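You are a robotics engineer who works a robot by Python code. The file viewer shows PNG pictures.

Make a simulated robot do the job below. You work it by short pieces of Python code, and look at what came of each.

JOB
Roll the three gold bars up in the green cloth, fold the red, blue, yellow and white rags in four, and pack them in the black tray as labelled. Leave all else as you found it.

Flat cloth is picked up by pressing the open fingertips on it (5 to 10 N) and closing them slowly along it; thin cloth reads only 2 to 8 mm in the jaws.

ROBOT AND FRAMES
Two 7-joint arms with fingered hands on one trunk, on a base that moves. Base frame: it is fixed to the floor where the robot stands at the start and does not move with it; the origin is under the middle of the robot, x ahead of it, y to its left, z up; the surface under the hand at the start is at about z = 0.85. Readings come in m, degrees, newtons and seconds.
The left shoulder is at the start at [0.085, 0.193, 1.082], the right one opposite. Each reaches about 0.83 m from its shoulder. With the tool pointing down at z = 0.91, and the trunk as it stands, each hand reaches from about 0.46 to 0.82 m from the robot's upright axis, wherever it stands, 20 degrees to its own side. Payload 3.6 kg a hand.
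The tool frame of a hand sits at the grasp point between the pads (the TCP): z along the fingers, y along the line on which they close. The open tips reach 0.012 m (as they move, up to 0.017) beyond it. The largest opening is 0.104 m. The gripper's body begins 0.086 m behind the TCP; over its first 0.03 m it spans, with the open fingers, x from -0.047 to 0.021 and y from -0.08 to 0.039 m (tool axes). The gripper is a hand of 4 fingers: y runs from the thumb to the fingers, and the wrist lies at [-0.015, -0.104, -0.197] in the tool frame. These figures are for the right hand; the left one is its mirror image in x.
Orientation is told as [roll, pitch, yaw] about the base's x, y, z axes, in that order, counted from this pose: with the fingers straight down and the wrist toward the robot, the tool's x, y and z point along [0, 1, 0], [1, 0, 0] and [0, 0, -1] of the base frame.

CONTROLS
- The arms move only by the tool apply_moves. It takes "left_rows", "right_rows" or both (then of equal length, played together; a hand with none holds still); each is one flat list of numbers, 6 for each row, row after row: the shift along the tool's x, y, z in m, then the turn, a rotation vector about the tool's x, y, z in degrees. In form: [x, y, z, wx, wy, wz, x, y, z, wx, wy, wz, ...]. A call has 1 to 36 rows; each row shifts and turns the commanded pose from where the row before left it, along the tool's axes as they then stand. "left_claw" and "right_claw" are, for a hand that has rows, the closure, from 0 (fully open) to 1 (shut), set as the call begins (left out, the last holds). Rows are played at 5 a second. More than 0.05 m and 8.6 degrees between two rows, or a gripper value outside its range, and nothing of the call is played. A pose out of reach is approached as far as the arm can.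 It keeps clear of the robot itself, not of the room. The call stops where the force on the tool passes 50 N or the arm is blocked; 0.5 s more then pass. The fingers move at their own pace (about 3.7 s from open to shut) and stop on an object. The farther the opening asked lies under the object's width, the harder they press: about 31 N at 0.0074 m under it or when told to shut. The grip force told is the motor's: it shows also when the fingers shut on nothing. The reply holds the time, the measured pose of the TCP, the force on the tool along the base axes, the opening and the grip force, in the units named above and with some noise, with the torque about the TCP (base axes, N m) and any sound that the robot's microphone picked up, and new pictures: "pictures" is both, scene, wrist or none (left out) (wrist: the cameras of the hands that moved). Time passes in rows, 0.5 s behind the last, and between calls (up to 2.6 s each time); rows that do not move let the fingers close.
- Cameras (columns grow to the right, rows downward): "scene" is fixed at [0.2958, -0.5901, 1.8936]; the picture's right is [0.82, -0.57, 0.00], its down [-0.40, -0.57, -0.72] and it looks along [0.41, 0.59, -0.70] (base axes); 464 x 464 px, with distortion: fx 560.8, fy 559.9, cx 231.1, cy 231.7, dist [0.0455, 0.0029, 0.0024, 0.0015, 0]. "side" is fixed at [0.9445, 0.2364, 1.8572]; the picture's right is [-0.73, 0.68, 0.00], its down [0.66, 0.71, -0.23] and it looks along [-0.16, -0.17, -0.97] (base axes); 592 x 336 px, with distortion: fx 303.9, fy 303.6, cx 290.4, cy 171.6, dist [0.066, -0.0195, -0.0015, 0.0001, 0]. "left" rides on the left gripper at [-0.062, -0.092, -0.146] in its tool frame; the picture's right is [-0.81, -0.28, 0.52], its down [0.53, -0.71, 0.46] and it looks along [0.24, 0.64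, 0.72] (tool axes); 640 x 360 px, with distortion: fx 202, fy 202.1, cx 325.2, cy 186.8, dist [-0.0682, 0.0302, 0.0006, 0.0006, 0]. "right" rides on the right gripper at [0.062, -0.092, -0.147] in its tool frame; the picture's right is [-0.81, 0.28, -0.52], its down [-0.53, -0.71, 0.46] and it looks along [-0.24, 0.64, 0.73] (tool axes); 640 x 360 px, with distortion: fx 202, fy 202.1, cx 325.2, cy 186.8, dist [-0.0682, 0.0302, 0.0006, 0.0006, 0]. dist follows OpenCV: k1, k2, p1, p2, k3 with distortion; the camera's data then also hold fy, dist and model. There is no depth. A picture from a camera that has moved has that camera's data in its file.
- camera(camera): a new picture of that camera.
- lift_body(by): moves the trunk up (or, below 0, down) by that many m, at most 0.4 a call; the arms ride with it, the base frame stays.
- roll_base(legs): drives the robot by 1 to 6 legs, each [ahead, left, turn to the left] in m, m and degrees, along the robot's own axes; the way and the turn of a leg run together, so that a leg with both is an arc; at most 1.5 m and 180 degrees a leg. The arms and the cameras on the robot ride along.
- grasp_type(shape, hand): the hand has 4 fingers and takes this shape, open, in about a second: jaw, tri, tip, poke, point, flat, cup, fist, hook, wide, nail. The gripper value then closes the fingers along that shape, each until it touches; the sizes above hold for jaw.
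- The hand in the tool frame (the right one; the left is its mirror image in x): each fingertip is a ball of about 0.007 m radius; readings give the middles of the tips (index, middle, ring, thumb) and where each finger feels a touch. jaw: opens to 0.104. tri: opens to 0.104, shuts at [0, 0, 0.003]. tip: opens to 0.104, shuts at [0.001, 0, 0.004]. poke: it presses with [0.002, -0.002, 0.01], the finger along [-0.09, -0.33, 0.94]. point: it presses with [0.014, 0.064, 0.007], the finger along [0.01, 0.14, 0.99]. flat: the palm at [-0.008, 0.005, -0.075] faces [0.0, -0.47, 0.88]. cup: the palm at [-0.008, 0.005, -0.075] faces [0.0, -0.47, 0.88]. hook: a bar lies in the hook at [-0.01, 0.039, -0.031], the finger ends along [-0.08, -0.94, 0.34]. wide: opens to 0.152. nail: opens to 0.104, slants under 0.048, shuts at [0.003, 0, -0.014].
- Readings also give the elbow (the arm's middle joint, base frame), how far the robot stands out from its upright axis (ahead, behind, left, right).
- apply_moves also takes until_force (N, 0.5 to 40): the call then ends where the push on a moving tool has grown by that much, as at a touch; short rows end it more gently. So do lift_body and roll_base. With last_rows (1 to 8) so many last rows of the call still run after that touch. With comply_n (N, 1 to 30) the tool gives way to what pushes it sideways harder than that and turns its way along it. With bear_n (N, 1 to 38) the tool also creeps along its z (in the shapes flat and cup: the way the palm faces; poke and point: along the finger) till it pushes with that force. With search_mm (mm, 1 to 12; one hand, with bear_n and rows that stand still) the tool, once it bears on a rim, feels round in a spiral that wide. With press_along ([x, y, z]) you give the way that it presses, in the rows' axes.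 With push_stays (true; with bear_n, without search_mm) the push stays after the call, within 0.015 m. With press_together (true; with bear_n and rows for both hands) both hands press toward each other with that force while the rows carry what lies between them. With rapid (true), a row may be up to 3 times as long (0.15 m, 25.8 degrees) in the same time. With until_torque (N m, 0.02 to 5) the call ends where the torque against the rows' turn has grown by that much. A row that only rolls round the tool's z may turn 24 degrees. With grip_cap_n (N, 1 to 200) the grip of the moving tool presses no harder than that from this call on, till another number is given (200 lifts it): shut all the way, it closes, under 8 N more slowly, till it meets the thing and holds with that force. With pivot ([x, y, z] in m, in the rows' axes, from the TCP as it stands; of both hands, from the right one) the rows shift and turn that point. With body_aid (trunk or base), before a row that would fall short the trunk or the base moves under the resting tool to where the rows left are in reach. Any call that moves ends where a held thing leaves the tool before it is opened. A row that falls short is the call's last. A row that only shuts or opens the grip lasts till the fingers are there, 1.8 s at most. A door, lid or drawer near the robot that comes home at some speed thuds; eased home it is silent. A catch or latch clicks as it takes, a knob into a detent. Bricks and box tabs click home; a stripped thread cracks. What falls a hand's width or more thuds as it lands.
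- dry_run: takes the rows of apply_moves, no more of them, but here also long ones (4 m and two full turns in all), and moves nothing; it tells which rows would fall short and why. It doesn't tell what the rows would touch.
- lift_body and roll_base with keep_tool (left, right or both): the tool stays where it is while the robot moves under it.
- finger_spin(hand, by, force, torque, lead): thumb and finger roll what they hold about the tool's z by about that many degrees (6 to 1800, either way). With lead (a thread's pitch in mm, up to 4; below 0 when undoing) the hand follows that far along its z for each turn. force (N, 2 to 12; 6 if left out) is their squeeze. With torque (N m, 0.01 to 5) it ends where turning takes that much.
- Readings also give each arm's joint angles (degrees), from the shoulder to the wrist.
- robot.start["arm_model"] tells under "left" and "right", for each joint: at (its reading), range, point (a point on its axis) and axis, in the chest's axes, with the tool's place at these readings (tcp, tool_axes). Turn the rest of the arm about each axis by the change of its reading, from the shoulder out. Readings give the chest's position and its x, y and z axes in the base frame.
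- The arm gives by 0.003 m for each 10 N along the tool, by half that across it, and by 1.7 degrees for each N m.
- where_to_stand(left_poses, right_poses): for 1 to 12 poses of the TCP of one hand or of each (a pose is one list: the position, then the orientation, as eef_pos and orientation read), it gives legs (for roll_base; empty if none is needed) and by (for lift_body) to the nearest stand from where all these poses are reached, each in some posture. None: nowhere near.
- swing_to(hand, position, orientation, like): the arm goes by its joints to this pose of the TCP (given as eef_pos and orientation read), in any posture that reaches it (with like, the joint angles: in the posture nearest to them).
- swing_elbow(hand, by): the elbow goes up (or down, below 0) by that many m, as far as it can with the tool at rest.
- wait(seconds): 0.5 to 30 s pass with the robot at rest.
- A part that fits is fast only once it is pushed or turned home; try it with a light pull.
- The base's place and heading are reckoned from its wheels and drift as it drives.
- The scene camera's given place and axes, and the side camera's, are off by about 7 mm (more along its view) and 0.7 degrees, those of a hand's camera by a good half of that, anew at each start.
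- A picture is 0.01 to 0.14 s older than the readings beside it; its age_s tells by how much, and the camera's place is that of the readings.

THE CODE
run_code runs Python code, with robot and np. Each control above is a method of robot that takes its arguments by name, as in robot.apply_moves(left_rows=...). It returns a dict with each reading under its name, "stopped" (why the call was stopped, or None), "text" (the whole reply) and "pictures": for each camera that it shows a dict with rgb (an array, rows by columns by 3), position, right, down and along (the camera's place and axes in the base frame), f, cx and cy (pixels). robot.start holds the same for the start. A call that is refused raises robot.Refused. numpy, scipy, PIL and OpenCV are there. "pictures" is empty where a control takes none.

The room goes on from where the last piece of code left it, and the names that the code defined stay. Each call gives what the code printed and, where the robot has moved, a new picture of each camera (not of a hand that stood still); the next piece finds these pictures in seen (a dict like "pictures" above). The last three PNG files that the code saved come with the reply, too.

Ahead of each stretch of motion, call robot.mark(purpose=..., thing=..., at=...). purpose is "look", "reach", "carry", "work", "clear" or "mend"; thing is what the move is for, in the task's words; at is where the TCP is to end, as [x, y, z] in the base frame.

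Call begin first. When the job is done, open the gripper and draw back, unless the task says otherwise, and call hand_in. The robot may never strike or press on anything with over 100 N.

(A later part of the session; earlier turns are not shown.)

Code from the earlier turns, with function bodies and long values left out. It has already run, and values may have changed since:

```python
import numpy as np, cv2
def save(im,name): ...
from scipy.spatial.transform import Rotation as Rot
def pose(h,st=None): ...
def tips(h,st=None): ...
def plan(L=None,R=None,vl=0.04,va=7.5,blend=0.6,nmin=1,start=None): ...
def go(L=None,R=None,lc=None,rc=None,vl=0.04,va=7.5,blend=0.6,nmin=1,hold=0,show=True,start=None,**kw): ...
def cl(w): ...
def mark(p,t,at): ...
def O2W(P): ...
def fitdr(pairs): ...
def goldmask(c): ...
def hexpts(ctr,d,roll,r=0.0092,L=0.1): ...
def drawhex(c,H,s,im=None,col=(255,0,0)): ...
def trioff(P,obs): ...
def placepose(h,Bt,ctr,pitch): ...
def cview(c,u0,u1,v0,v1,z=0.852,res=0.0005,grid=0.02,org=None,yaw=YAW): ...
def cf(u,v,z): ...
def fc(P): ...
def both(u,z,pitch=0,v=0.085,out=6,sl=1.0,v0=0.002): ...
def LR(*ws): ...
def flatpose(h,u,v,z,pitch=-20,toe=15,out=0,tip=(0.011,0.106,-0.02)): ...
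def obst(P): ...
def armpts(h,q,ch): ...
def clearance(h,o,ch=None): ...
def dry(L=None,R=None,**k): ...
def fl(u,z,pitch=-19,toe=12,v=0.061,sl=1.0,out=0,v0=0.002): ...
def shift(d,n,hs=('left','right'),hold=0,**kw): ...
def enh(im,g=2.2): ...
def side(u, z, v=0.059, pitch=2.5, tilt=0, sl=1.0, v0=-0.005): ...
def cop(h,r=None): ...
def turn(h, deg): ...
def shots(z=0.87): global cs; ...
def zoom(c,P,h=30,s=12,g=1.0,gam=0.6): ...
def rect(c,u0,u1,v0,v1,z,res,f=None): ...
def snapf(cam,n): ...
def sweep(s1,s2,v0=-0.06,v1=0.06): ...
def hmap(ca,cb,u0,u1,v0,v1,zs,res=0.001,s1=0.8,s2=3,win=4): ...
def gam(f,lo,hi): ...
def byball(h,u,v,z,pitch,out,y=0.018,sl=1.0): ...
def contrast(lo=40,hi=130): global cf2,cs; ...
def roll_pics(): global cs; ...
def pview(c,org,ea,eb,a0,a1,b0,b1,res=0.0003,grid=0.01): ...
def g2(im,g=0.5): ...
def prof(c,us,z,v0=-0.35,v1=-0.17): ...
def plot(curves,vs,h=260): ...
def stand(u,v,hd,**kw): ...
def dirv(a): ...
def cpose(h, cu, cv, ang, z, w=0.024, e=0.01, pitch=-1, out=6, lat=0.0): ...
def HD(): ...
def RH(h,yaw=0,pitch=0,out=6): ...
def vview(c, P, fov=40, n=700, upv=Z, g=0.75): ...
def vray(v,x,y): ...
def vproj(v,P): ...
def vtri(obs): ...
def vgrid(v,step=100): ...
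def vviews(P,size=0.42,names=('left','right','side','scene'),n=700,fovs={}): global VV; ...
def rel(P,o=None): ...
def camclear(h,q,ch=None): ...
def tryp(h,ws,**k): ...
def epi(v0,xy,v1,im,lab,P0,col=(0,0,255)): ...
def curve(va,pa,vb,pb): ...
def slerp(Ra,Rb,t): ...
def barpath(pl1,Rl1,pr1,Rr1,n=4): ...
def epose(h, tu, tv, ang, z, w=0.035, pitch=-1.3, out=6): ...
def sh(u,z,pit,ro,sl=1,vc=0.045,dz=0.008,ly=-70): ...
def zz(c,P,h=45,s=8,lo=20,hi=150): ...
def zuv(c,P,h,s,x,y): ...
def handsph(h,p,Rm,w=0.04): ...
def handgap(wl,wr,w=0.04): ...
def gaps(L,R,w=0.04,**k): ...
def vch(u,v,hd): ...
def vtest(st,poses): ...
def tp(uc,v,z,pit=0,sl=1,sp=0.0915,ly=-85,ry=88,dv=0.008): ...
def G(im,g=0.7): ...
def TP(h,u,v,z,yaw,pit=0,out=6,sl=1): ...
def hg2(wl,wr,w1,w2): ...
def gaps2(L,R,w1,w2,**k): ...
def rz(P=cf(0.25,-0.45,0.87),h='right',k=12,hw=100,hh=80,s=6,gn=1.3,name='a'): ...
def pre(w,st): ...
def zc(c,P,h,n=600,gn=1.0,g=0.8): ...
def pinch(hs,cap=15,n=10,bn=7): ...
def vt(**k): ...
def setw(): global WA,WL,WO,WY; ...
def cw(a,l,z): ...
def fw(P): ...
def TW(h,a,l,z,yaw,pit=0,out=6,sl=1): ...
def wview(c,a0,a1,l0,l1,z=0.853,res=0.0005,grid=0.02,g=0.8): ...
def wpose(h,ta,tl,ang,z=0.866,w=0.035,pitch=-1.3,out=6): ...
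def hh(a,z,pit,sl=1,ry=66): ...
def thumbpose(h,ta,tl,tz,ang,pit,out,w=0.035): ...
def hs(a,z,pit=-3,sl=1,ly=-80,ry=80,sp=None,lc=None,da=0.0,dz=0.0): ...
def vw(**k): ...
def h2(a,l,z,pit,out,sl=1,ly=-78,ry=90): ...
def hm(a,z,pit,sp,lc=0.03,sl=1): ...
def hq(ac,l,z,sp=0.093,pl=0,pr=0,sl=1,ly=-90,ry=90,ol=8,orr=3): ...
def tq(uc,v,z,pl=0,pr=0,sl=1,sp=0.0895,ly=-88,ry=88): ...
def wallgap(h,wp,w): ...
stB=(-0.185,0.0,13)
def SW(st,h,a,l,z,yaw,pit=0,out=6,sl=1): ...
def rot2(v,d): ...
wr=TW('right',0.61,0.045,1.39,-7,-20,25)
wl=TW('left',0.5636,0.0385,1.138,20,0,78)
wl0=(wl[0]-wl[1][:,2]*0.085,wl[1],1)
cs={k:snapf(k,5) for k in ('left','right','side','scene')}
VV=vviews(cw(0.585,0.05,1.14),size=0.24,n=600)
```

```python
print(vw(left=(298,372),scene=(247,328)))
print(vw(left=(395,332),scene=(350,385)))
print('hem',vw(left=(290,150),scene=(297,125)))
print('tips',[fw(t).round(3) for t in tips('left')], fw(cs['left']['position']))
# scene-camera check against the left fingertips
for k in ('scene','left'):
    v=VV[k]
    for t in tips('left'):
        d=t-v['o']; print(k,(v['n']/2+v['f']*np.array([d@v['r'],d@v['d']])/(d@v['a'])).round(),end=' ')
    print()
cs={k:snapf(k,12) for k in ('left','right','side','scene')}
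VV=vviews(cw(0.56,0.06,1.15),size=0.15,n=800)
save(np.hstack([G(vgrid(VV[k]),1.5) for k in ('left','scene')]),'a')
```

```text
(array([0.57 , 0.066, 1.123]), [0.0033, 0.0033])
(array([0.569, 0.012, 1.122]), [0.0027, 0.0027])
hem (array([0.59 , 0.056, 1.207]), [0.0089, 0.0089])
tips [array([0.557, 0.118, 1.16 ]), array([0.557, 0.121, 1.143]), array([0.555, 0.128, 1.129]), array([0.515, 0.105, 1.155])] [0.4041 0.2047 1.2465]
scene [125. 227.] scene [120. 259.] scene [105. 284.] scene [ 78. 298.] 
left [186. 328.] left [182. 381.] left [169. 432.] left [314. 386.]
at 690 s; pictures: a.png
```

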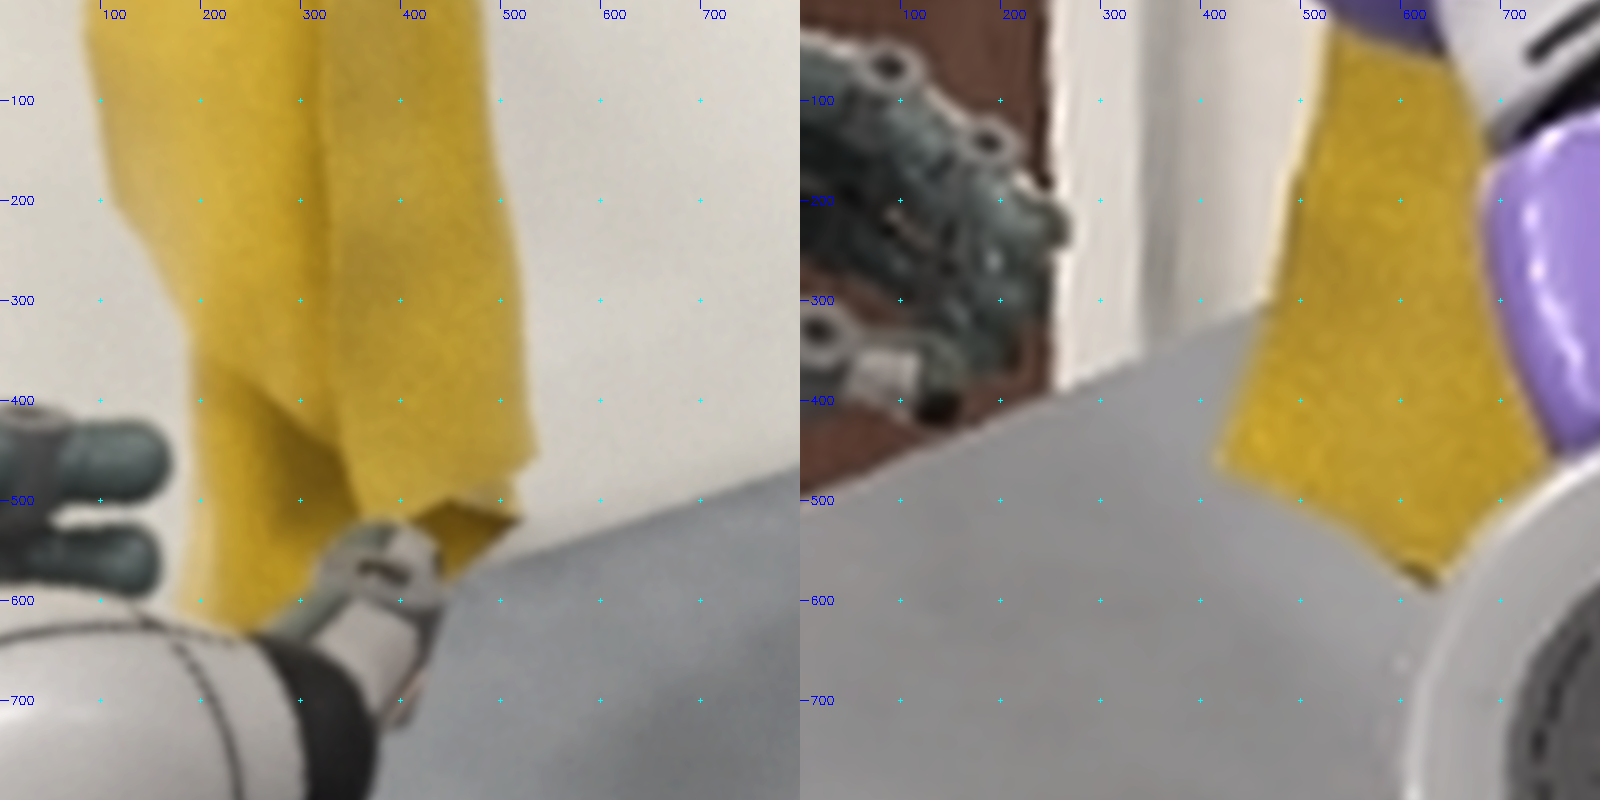

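```python
def vp(k,P):
    v=VV[k]; d=np.array(P)-v['o']; return (v['n']/2+v['f']*np.array([d@v['r'],d@v['d']])/(d@v['a']))
im=G(VV['scene']['rgb'],0.7).copy()
for t in tips('left'):
    x,y=vp('scene',t); print(x,y); cv2.circle(im,(int(x),int(y)),37,(255,0,0),1)
im2=G(VV['left']['rgb'],1.2).copy()
for t in tips('left'):
    x,y=vp('left',t); cv2.circle(im2,(int(x),int(y)),int(VV['left']['f']*0.007/np.linalg.norm(t-VV['left']['o'])),(255,0,0),1)
save(np.hstack([im2,im]),'a')
for dx,dy in ((0,0),(40,0),(55,0),(55,10)):
    print(dx,dy,vw(left=(365,535),scene=(412-dx,465-dy)),vw(left=(540,457),scene=(570-dx,545-dy)),vw(left=(522,520),scene=(638-dx,588-dy)))
```

```text
158.7769542561874 245.03970306672676
147.78417461889208 313.521436477605
116.6944980172986 364.72898403553774
58.50972401295746 393.18434599662635
0 0 (array([0.567, 0.065, 1.124]), [0.0039, 0.0039]) (array([0.561, 0.021, 1.129]), [0.0048, 0.0048]) (array([0.572, 0.016, 1.11 ]), [0.0086, 0.0086])
40 0 (array([0.561, 0.07 , 1.126]), [0.0025, 0.0025]) (array([0.556, 0.026, 1.131]), [0.0033, 0.0033]) (array([0.567, 0.021, 1.113]), [0.0071, 0.0071])
55 0 (array([0.559, 0.071, 1.128]), [0.002, 0.002]) (array([0.554, 0.028, 1.132]), [0.0028, 0.0028]) (array([0.565, 0.023, 1.114]), [0.0065, 0.0065])
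55 10 (array([0.559, 0.072, 1.129]), [0.0029, 0.0029]) (array([0.554, 0.029, 1.133]), [0.0037, 0.0037]) (array([0.565, 0.023, 1.115]), [0.0073, 0.0073])
at 690 s; pictures: a.png
```

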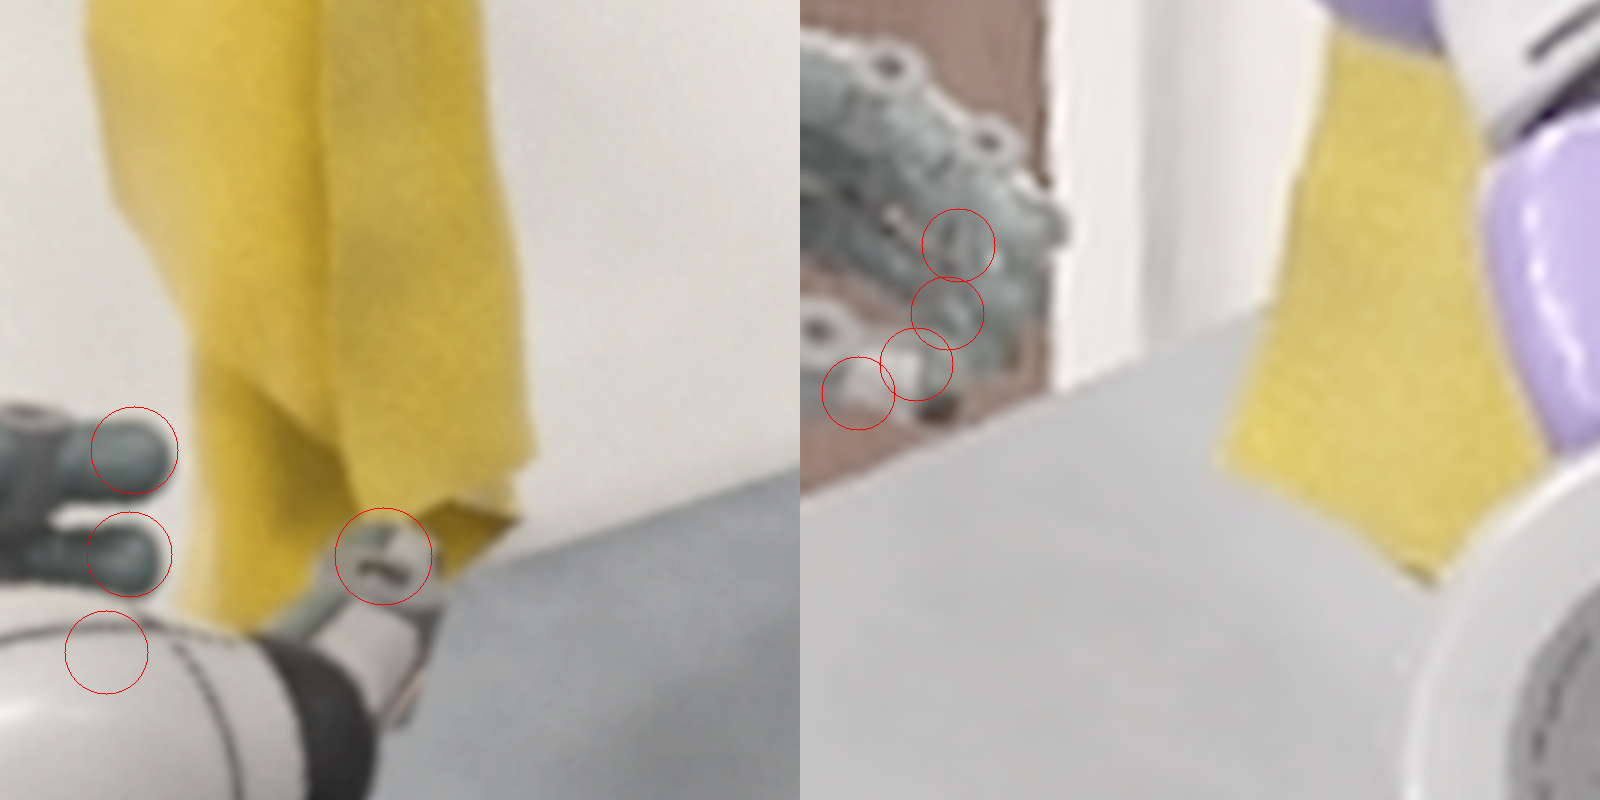

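```python
wl=TW('left',0.558,0.052,1.145,8,0,78)
w0=TW('left',0.555,0.095,1.148,10,0,78)
dry(L=[w0,wl])
mark('reach','yellow rag corner',wl[0])
go(L=[w0,(wl[0],wl[1],0.7)],vl=0.016,va=4)
cs={k:snapf(k,6) for k in ('left','right','side','scene')}
VV=vviews(cw(0.56,0.06,1.15),size=0.15,n=800)
save(np.hstack([G(vgrid(VV[k]),1.3) for k in ('left','scene')]),'a')
```

```text
6 rows: every row is in reach
   left low elbow [0.349 0.522 0.998] end q [ 71.  41. -25. 119.  61. -49.  89.] err 0.0 clear (np.float64(0.091), 'elbow', 'table', 4)
t 691.9 stopped: None
  left [0.756  0.3247 1.1453] [-78.3   0.   31. ] F [-0.1, 0.4, -0.5] w 0.0304 g 0.1 elb [0.348, 0.522, 0.998]
at 693 s; pictures: scene, left, side, a.png
```

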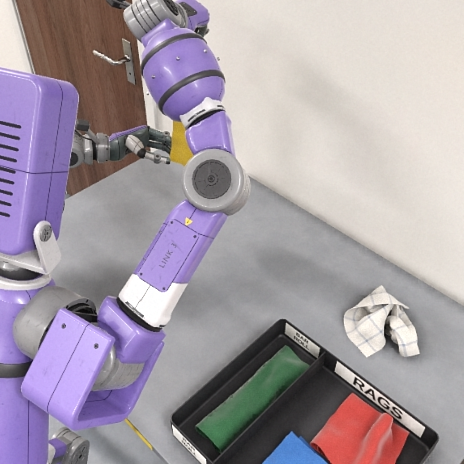

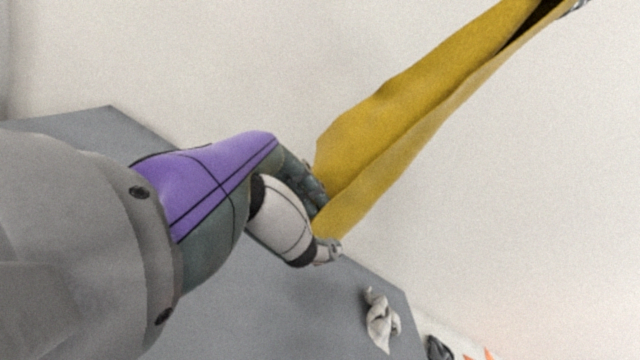

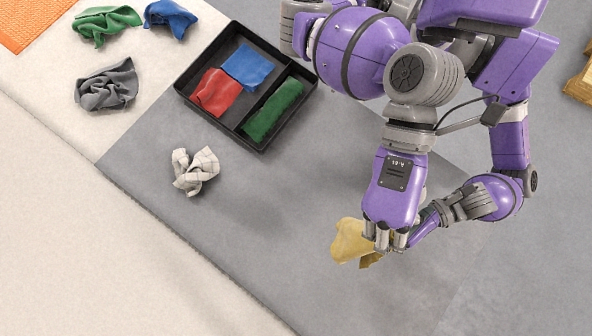

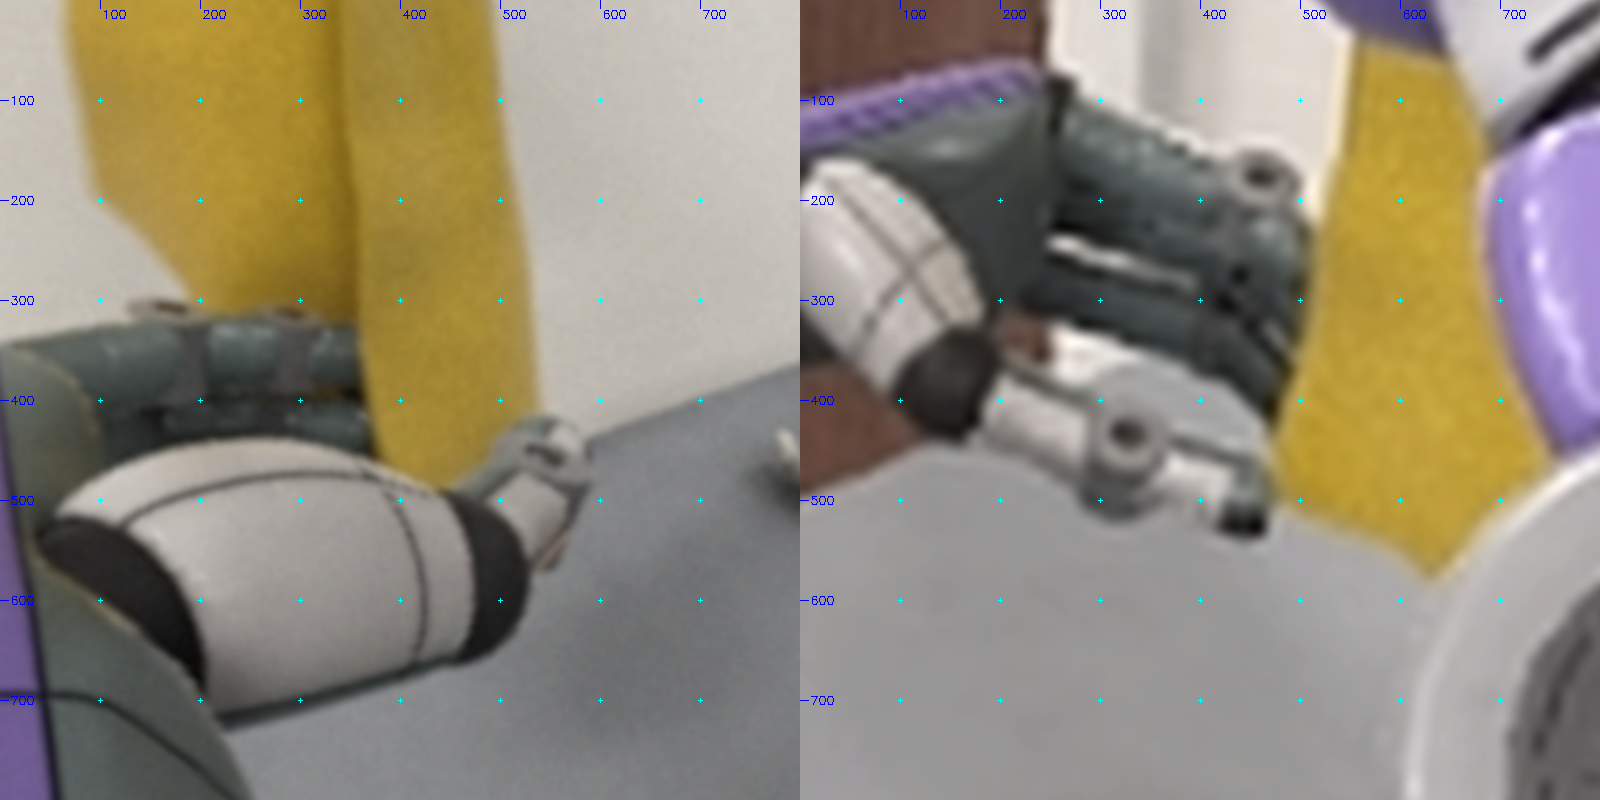

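```python
wl=TW('left',0.560,0.046,1.144,8,0,78)
mark('reach','yellow rag corner',wl[0])
go(L=[wl],vl=0.004,lc=1.0,hold=7,grip_cap_n=15)
print([fw(t).round(4) for t in tips('left')])
cs={k:snapf(k,6) for k in ('left','right','side','scene')}
VV=vviews(cw(0.56,0.06,1.15),size=0.15,n=800)
save(np.hstack([G(vgrid(VV[k]),1.3) for k in ('left','scene')]),'a')
```

```text
t 697.5 stopped: None
  left [0.7599 0.3193 1.1448] [-78.3   0.   30.5] F [-0.1, 0.6, -0.7] w 0.0 g 15.6 elb [0.354, 0.52, 0.997]
     left_mean force : [-0.04, 0.55, -0.58]
     right_mean force : [-0.52, 0.11, -0.12]
[array([0.5637, 0.0419, 1.1528]), array([0.5591, 0.0448, 1.1319]), array([0.5592, 0.0516, 1.1181]), array([0.5576, 0.042 , 1.1443])]
at 698 s; pictures: scene, left, side, a.png
```

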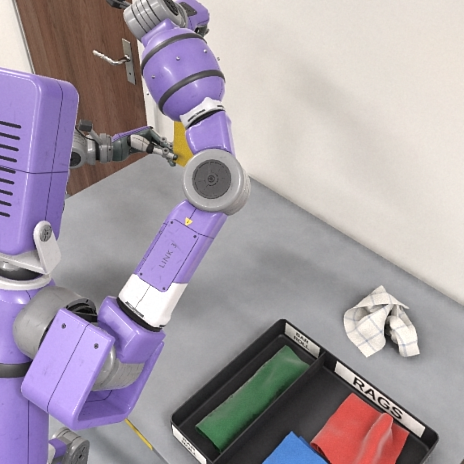

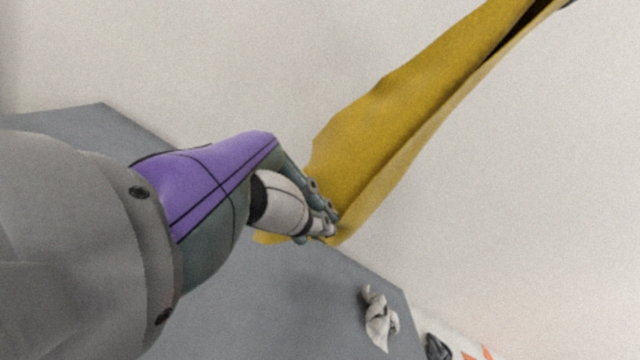

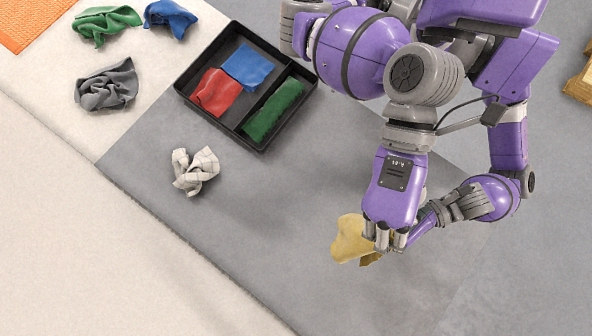

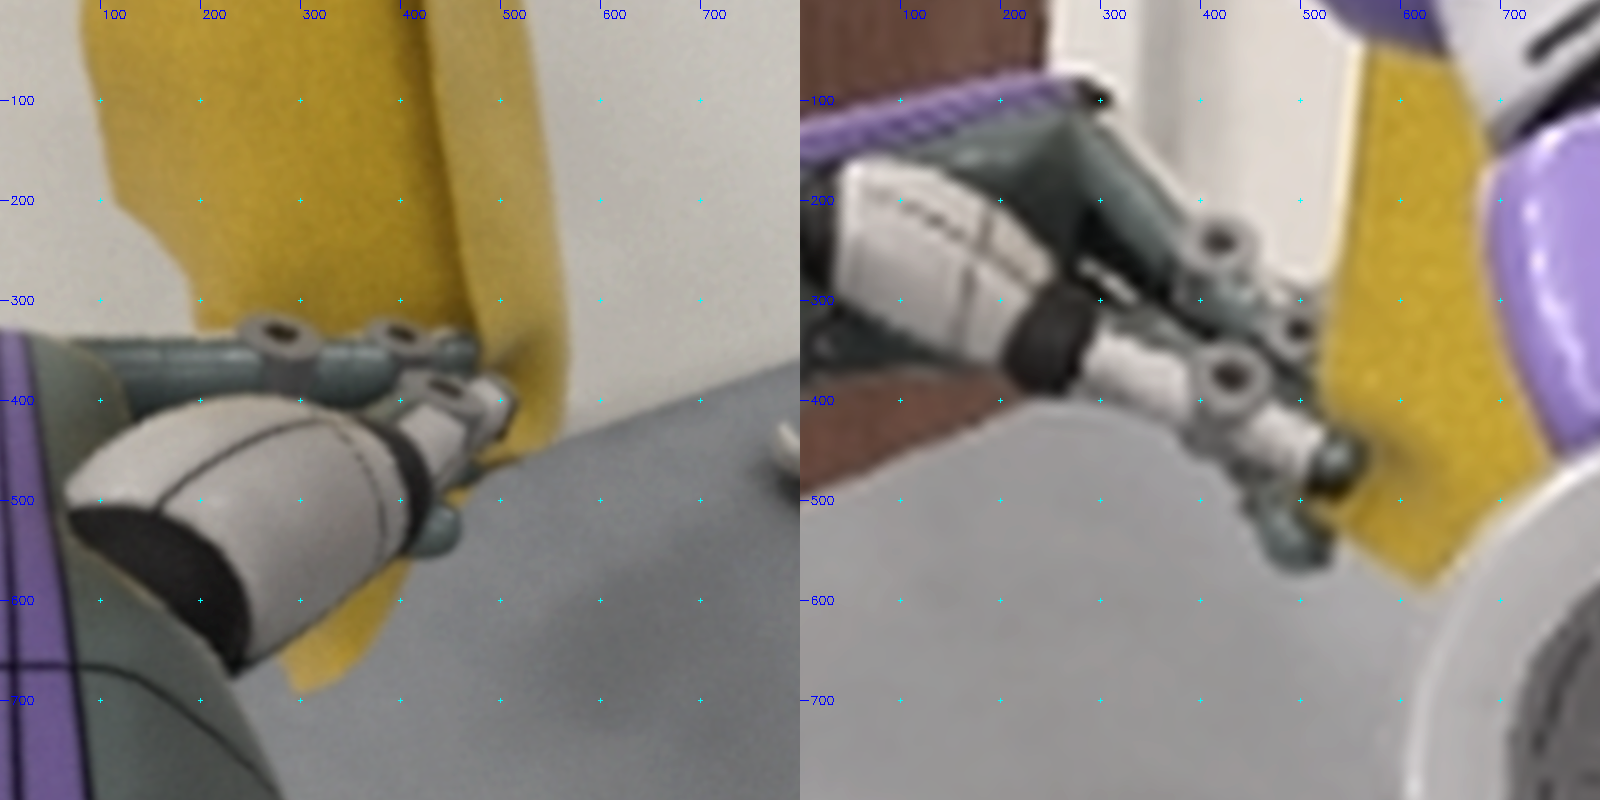

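```python
wl=TW('left',0.54,0.15,1.235,0,-10,30); wr=TW('right',0.54,-0.088,1.235,10,-15,35)
L,R=barpath(wl[0],wl[1],wr[0],wr[1],n=4)
L=[(a,b,1) for a,b in L]; R=[(a,b,1) for a,b in R]
print(np.linalg.norm(pose('left')[0]-pose('right')[0]))
rows,PS=plan(L,R,vl=0.025,va=6); print([round(float(np.linalg.norm(a[0]-b[0])),3) for a,b in zip(PS['left'],PS['right'])])
if dry(L,R,vl=0.025,va=6):
    mark('work','yellow rag',wl[0])
    go(L,R,vl=0.025,va=6)
    for i in range(6): snapf('side',3)
```

```text
0.25005899303964246
[0.249, 0.245, 0.239, 0.236, 0.233, 0.231, 0.23, 0.229, 0.231, 0.231, 0.234, 0.238, 0.238]
13 rows: every row is in reach
   left low elbow [0.353 0.52  0.998] end q [112.  48. -35. 107.  76. -89.  59.] err 0.0002 clear (np.float64(0.091), 'elbow', 'table', 0)
   right low elbow [ 0.674 -0.236  1.213] end q [131.  56. -68. 107.  91. -58.  56.] err 0.0002 clear (np.float64(0.23), 'upper', 'tray', 12)
   arm to arm (np.float64(0.24), 'cam', 'cam', 1)
t 700.4 stopped: None
  left [0.7014 0.4071 1.2351] [-29.6 -10.3  23. ] F [-0.2, 0.1, -0.8] w 0.0 g 14.9 elb [0.38, 0.557, 1.156]
  right [0.7934 0.1877 1.2356] [ 35.1 -15.1  32.6] F [-0.7, 0.3, 0.0] w 0.0039 g 15.3 elb [0.676, -0.235, 1.209]
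at 703 s; pictures: scene, right, left, side
```

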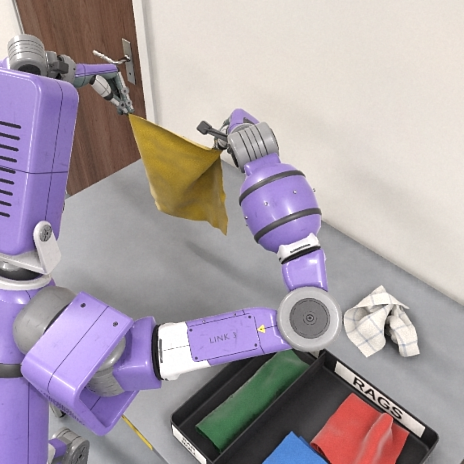

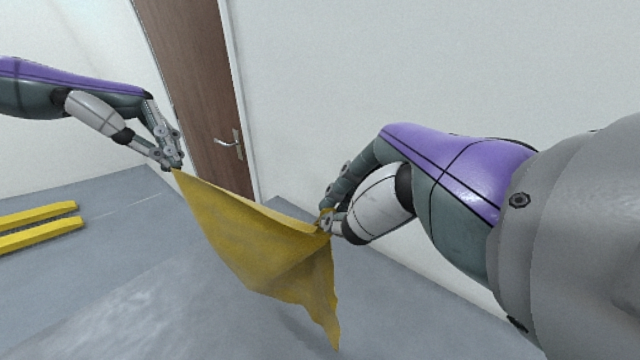

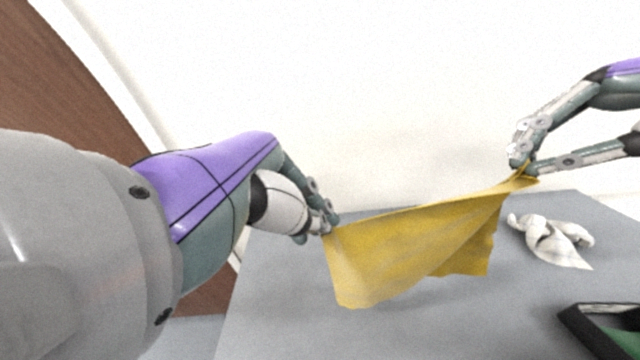

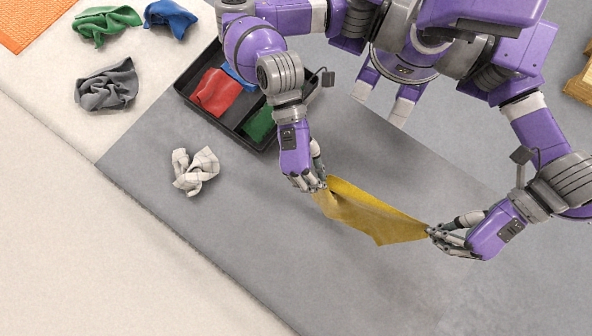

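```python
cs={k:snapf(k,8) for k in ('left','right','side','scene')}
pl,pr=pose('left')[0],pose('right')[0]
save(np.vstack([np.hstack([zc(cs['left'],pl,35),zc(cs['right'],pl,30),zc(cs['scene'],pl,25)]),np.hstack([zc(cs['left'],pr,45),zc(cs['right'],pr,35),zc(cs['scene'],pr,25)])]),'a')
VV=vviews(cw(0.54,0.03,1.10),size=0.42,n=600)
save(np.vstack([np.hstack([G(vgrid(VV[k]),1.2) for k in ('left','right')]),np.hstack([G(vgrid(VV[k]),1.2) for k in ('scene','side')])]),'b')
```

```text
at 704 s; pictures: a.png, b.png
```

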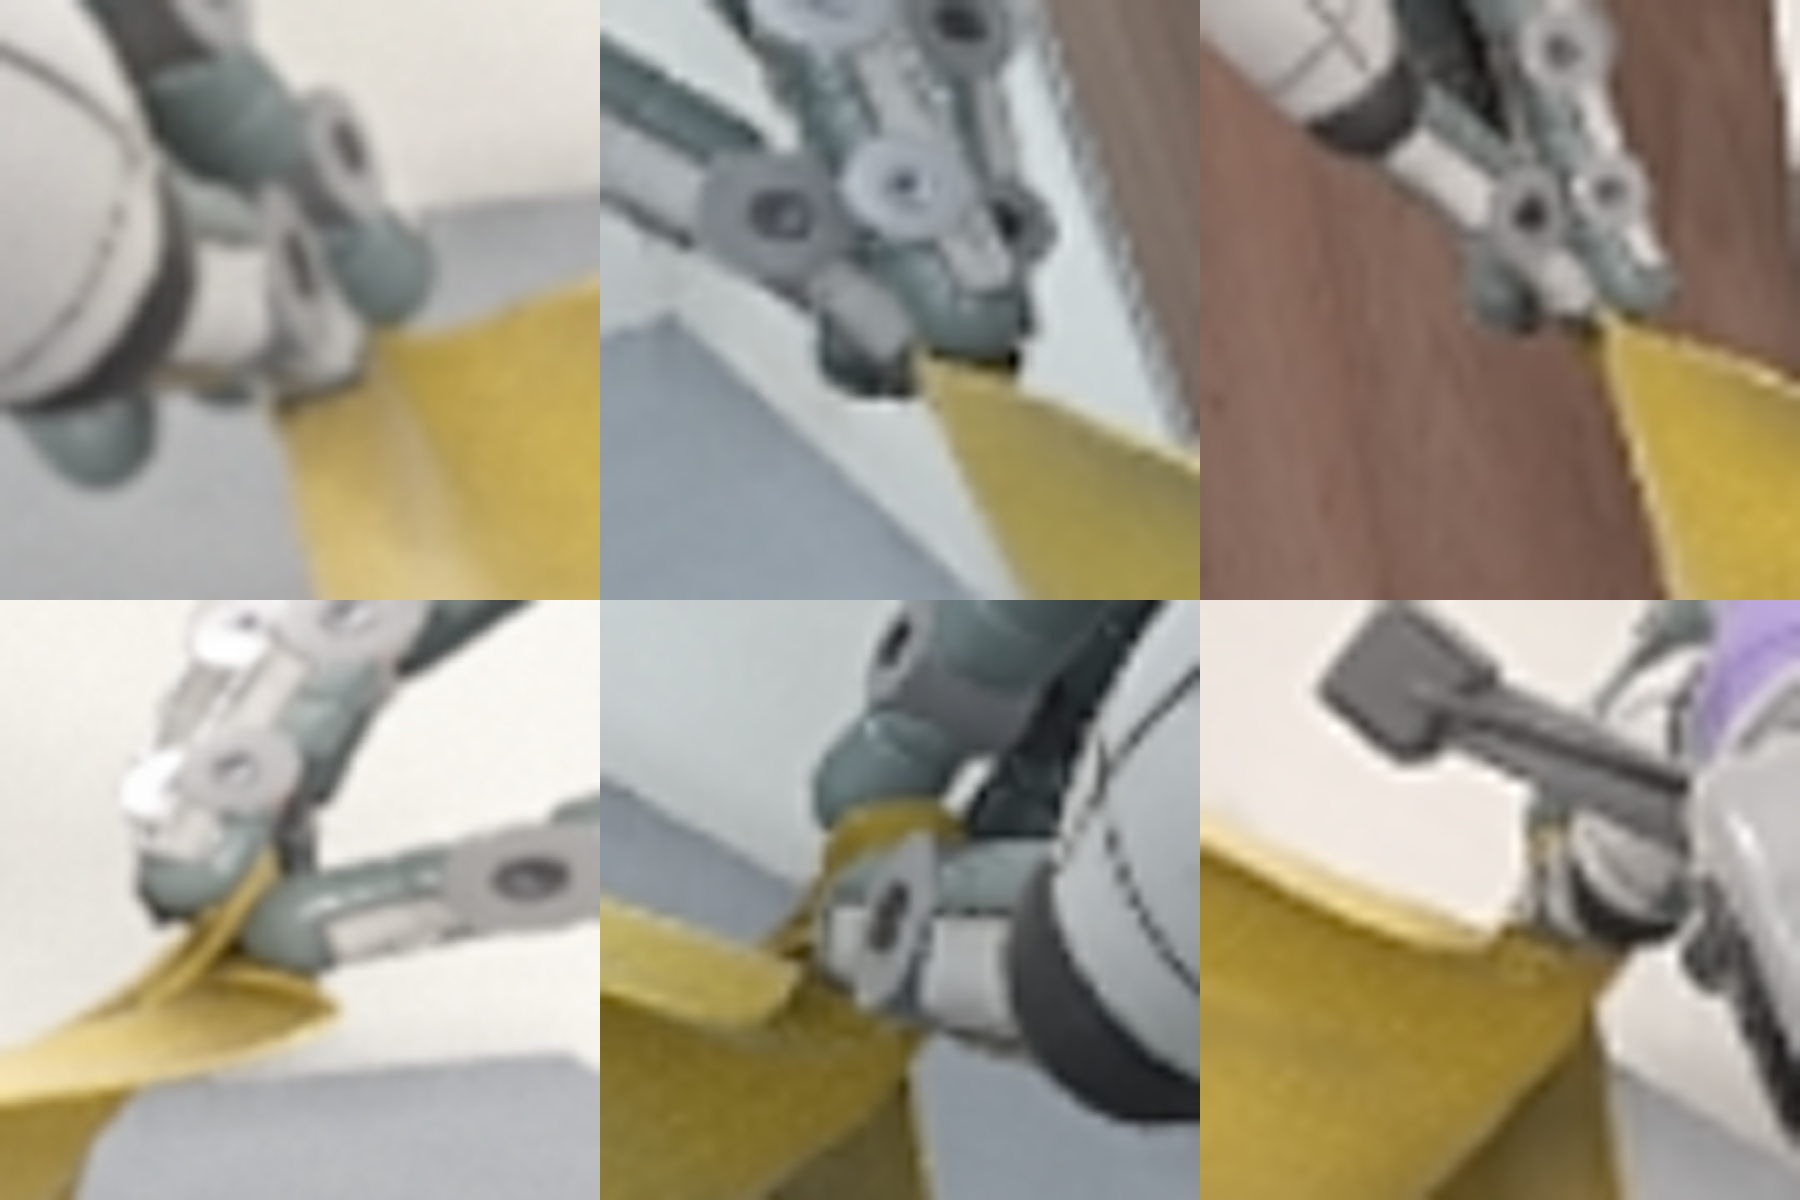

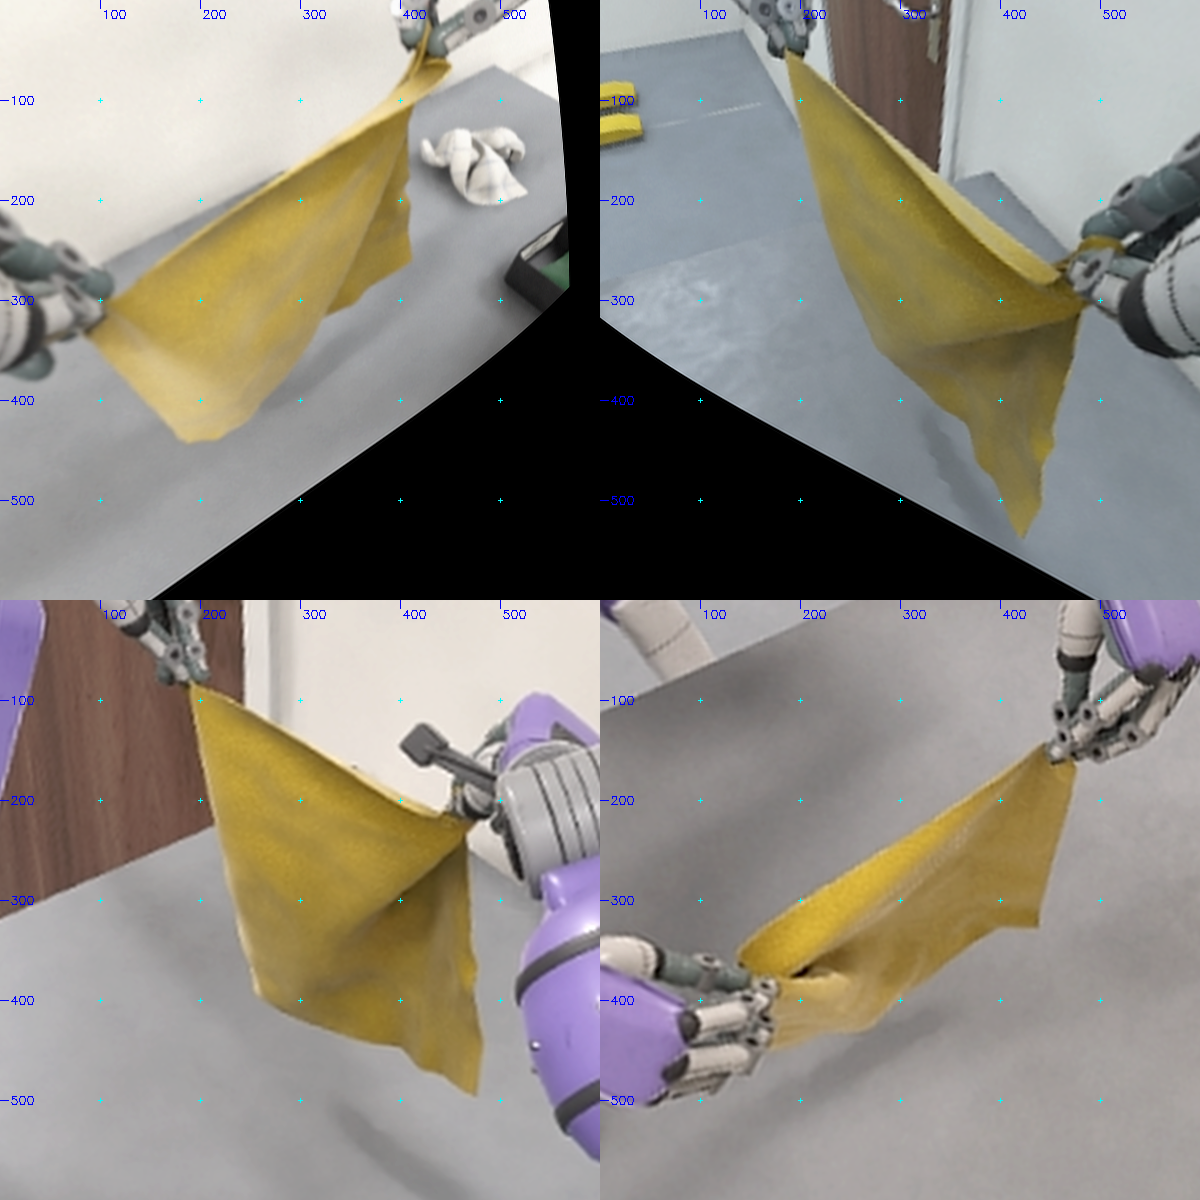

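```python
print('B',vw(left=(411,260),right=(423,538)),vw(left=(411,260),right=(423,538),scene=(463,497)))
print('D',vw(right=(277,350),scene=(243,392)),vw(left=(185,440),right=(277,350)),vw(side=(438,325),scene=(243,392)))
print('C0',vw(left=(450,68),right=(455,283)),vw(left=(450,68),right=(470,272)))
print([fw(t).round(3) for t in tips('right')],[fw(t).round(3) for t in tips('left')])
for a,yaw,pit,out in ((0.40,0,-14,30),(0.40,-20,-14,30),(0.40,-30,-20,20),(0.42,-10,-20,30)):
    print(a,yaw,pit,out,vtest(stB,{'left':[TW('left',a,0.16,0.876,yaw,pit,out)]}))
print(vtest(stB,{'right':[TW('right',0.45,-0.09,0.868,5,-5,8)]}))
```

```text
B (array([ 0.529, -0.125,  1.007]), [0.0009, 0.0009]) (array([ 0.529, -0.124,  1.011]), [0.0026, 0.0014, 0.0026])
D (array([0.544, 0.082, 0.977]), [0.0069, 0.0069]) (array([0.594, 0.133, 0.882]), [0.0154, 0.0154]) (array([0.595, 0.139, 0.915]), [0.0015, 0.0015])
C0 (array([ 0.526, -0.082,  1.227]), [0.0024, 0.0024]) (array([ 0.529, -0.083,  1.228]), [0.0056, 0.0056])
[array([ 0.548, -0.079,  1.238]), array([ 0.554, -0.091,  1.229]), array([ 0.55 , -0.109,  1.221]), array([ 0.536, -0.087,  1.234])] [array([0.543, 0.141, 1.237]), array([0.543, 0.157, 1.225]), array([0.542, 0.173, 1.222]), array([0.542, 0.15 , 1.232])]
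0.4 0 -14 30 {'left': ('err 0.005/1', 'cam', np.float64(0.115), (np.float64(0.083), 'j7', 'table', 0), array([ 34.,  81., -43., 142.,  -0., -34., 103.]))}
0.4 -20 -14 30 {'left': ('err 0.000/0', 'cam', np.float64(0.101), (np.float64(0.087), 'j7', 'table', 0), array([ 34.,  82., -36., 133.,  53., -16.,  45.]))}
0.4 -30 -20 20 {'left': ('err 0.000/0', 'cam', np.float64(0.099), (np.float64(0.089), 'j7', 'table', 0), array([ 35.,  83., -37., 134.,  50., -14.,  35.]))}
0.42 -10 -20 30 {'left': ('err 0.000/0', 'cam', np.float64(0.108), (np.float64(0.076), 'j7', 'table', 0), array([ 23.,  78., -28., 136.,   9., -20.,  85.]))}
{'right': ('err 0.000/0', 'cam', np.float64(0.117), (np.float64(0.084), 'bulb', 'tray', 0), array([100.,  54., -95., 136.,  27., -71.,  89.]))}
at 704 s; pictures: none, as the robot has not moved
```

```python
def h3(aL,zL,aR,zR,t,sl=1,sp=0.237):
    return TW('left',aL,0.03+sp/2,zL,-25*t,-10-6*t,30-3*t,sl),TW('right',aR,0.03-sp/2,zR,10-5*t,-15+12*t,35-28*t,sl)
Ws=[h3(0.62,1.225,0.62,1.185,0),h3(0.70,1.19,0.70,1.125,0),h3(0.715,1.160,0.715,1.096,0.05),h3(0.69,1.135,0.69,1.072,0.1),h3(0.60,1.055,0.605,0.995,0.45),h3(0.51,0.975,0.525,0.925,0.8),h3(0.445,0.915,0.478,0.892,0.95),h3(0.412,0.89,0.464,0.882,1),h3(0.402,0.876,0.461,0.868,1)]
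L,R=LR(*Ws)
def tgo(Ws,**k):
    # both hands along synchronous way points
    pass
rows,PS=plan(L,R,vl=0.025,va=6)
for a,b in zip(PS['left'],PS['right']): print(fw(a[0]).round(3),fw(b[0]).round(3),round(float(np.linalg.norm(a[0]-b[0])),3))
dry(L,R,vl=0.025,va=6)
```

```text
[0.541 0.15  1.235] [ 0.541 -0.088  1.235] 0.238
[0.554 0.15  1.233] [ 0.549 -0.088  1.23 ] 0.238
[0.577 0.149 1.23 ] [ 0.567 -0.088  1.219] 0.238
[0.601 0.149 1.227] [ 0.586 -0.088  1.206] 0.239
[0.625 0.149 1.222] [ 0.606 -0.088  1.194] 0.239
[0.649 0.149 1.212] [ 0.625 -0.088  1.181] 0.24
[0.671 0.148 1.202] [ 0.643 -0.088  1.167] 0.241
[0.693 0.148 1.191] [ 0.662 -0.088  1.154] 0.242
[0.707 0.149 1.173] [ 0.68  -0.088  1.14 ] 0.241
[0.705 0.148 1.153] [ 0.697 -0.089  1.124] 0.239
[0.69  0.148 1.135] [ 0.708 -0.089  1.106] 0.239
[0.671 0.149 1.118] [ 0.704 -0.088  1.088] 0.241
[0.652 0.149 1.102] [ 0.689 -0.089  1.072] 0.242
[0.634 0.149 1.085] [ 0.672 -0.088  1.056] 0.242
[0.615 0.149 1.068] [ 0.655 -0.088  1.041] 0.242
[0.596 0.148 1.052] [ 0.638 -0.089  1.025] 0.242
[0.578 0.148 1.035] [ 0.621 -0.088  1.01 ] 0.242
[0.559 0.148 1.018] [ 0.604 -0.088  0.994] 0.242
[0.54  0.148 1.002] [ 0.587 -0.089  0.979] 0.243
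[0.521 0.148 0.985] [ 0.569 -0.088  0.964] 0.243
[0.503 0.148 0.968] [ 0.552 -0.089  0.948] 0.243
[0.484 0.148 0.951] [ 0.534 -0.089  0.933] 0.243
[0.466 0.148 0.934] [ 0.516 -0.088  0.919] 0.243
[0.447 0.148 0.918] [ 0.497 -0.089  0.906] 0.243
[0.428 0.148 0.902] [ 0.479 -0.088  0.892] 0.243
[0.411 0.148 0.887] [ 0.466 -0.089  0.878] 0.243
[0.403 0.149 0.877] [ 0.461 -0.088  0.869] 0.244
[0.402 0.149 0.876] [ 0.461 -0.089  0.868] 0.244
28 rows: every row is in reach
   left low elbow [0.264 0.562 1.046] end q [ 36.  78. -36. 132.  65. -19.  28.] err 0.0 clear (np.float64(0.088), 'j7', 'table', 27)
   right low elbow [ 0.681 -0.215  1.089] end q [100.  52. -92. 132.  31. -72.  86.] err 0.0002 clear (np.float64(0.087), 'bulb', 'tray', 27)
   arm to arm (np.float64(0.225), 'cam', 'cam', 25)
at 704 s; pictures: scene, side
```

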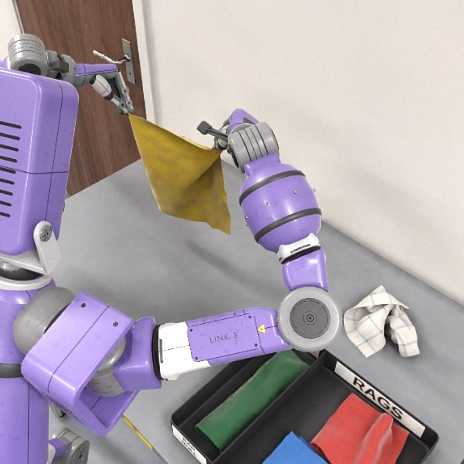

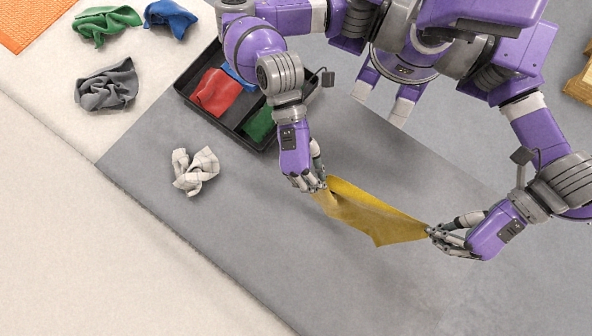

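```python
def sync(Ws,vl=0.04,va=7.5):
    cur={'left':pose('left'),'right':pose('right')}; L=[];R=[]
    for wl,wr in Ws:
        cs_={}
        for h,w in(('left',wl),('right',wr)):
            p,Rm=cur[h]; cs_[h]=max(np.linalg.norm(w[0]-p)/vl,np.degrees(np.linalg.norm(Rot.from_matrix(Rm.T@w[1]).as_rotvec()))/va,0.05); cur[h]=(w[0],w[1])
        m=max(cs_.values()); sl=wl[2] if len(wl)>2 else 1
        L.append((wl[0],wl[1],sl*cs_['left']/m)); R.append((wr[0],wr[1],sl*cs_['right']/m))
    return L,R
def show2(L,R,**k):
    rows,PS=plan(L,R,**k)
    for a,b in zip(PS['left'],PS['right']): print(fw(a[0]).round(3),fw(b[0]).round(3),round(float(np.linalg.norm(a[0]-b[0])),3))
W1=[h3(0.62,1.225,0.62,1.185,0),h3(0.70,1.19,0.70,1.127,0,0.8)]
L,R=sync(W1,0.02,6)
mark('work','yellow rag',L[-1][0])
go(L,R,vl=0.02,va=6)
for i in range(6): snapf('side',3)
cs={k:snapf(k,5) for k in ('left','right','side','scene')}
VV=vviews(cw(0.70,0.03,1.03),size=0.44,n=600)
save(np.vstack([np.hstack([G(vgrid(VV[k]),1.2) for k in ('left','right')]),np.hstack([G(vgrid(VV[k]),1.2) for k in ('scene','side')])]),'b')
```

```text
t 706.9 stopped: None
  left [0.8505 0.4667 1.189 ] [-30.   -9.7  22.8] F [0.7, -0.7, -0.9] w 0.0 g 15.0 elb [0.457, 0.509, 1.156]
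  right [0.9421 0.2489 1.1267] [ 34.7 -15.1  32.9] F [-1.1, 1.1, 0.3] w 0.0039 g 15.2 elb [0.712, -0.143, 1.163]
at 708 s; pictures: scene, right, left, side, b.png
```

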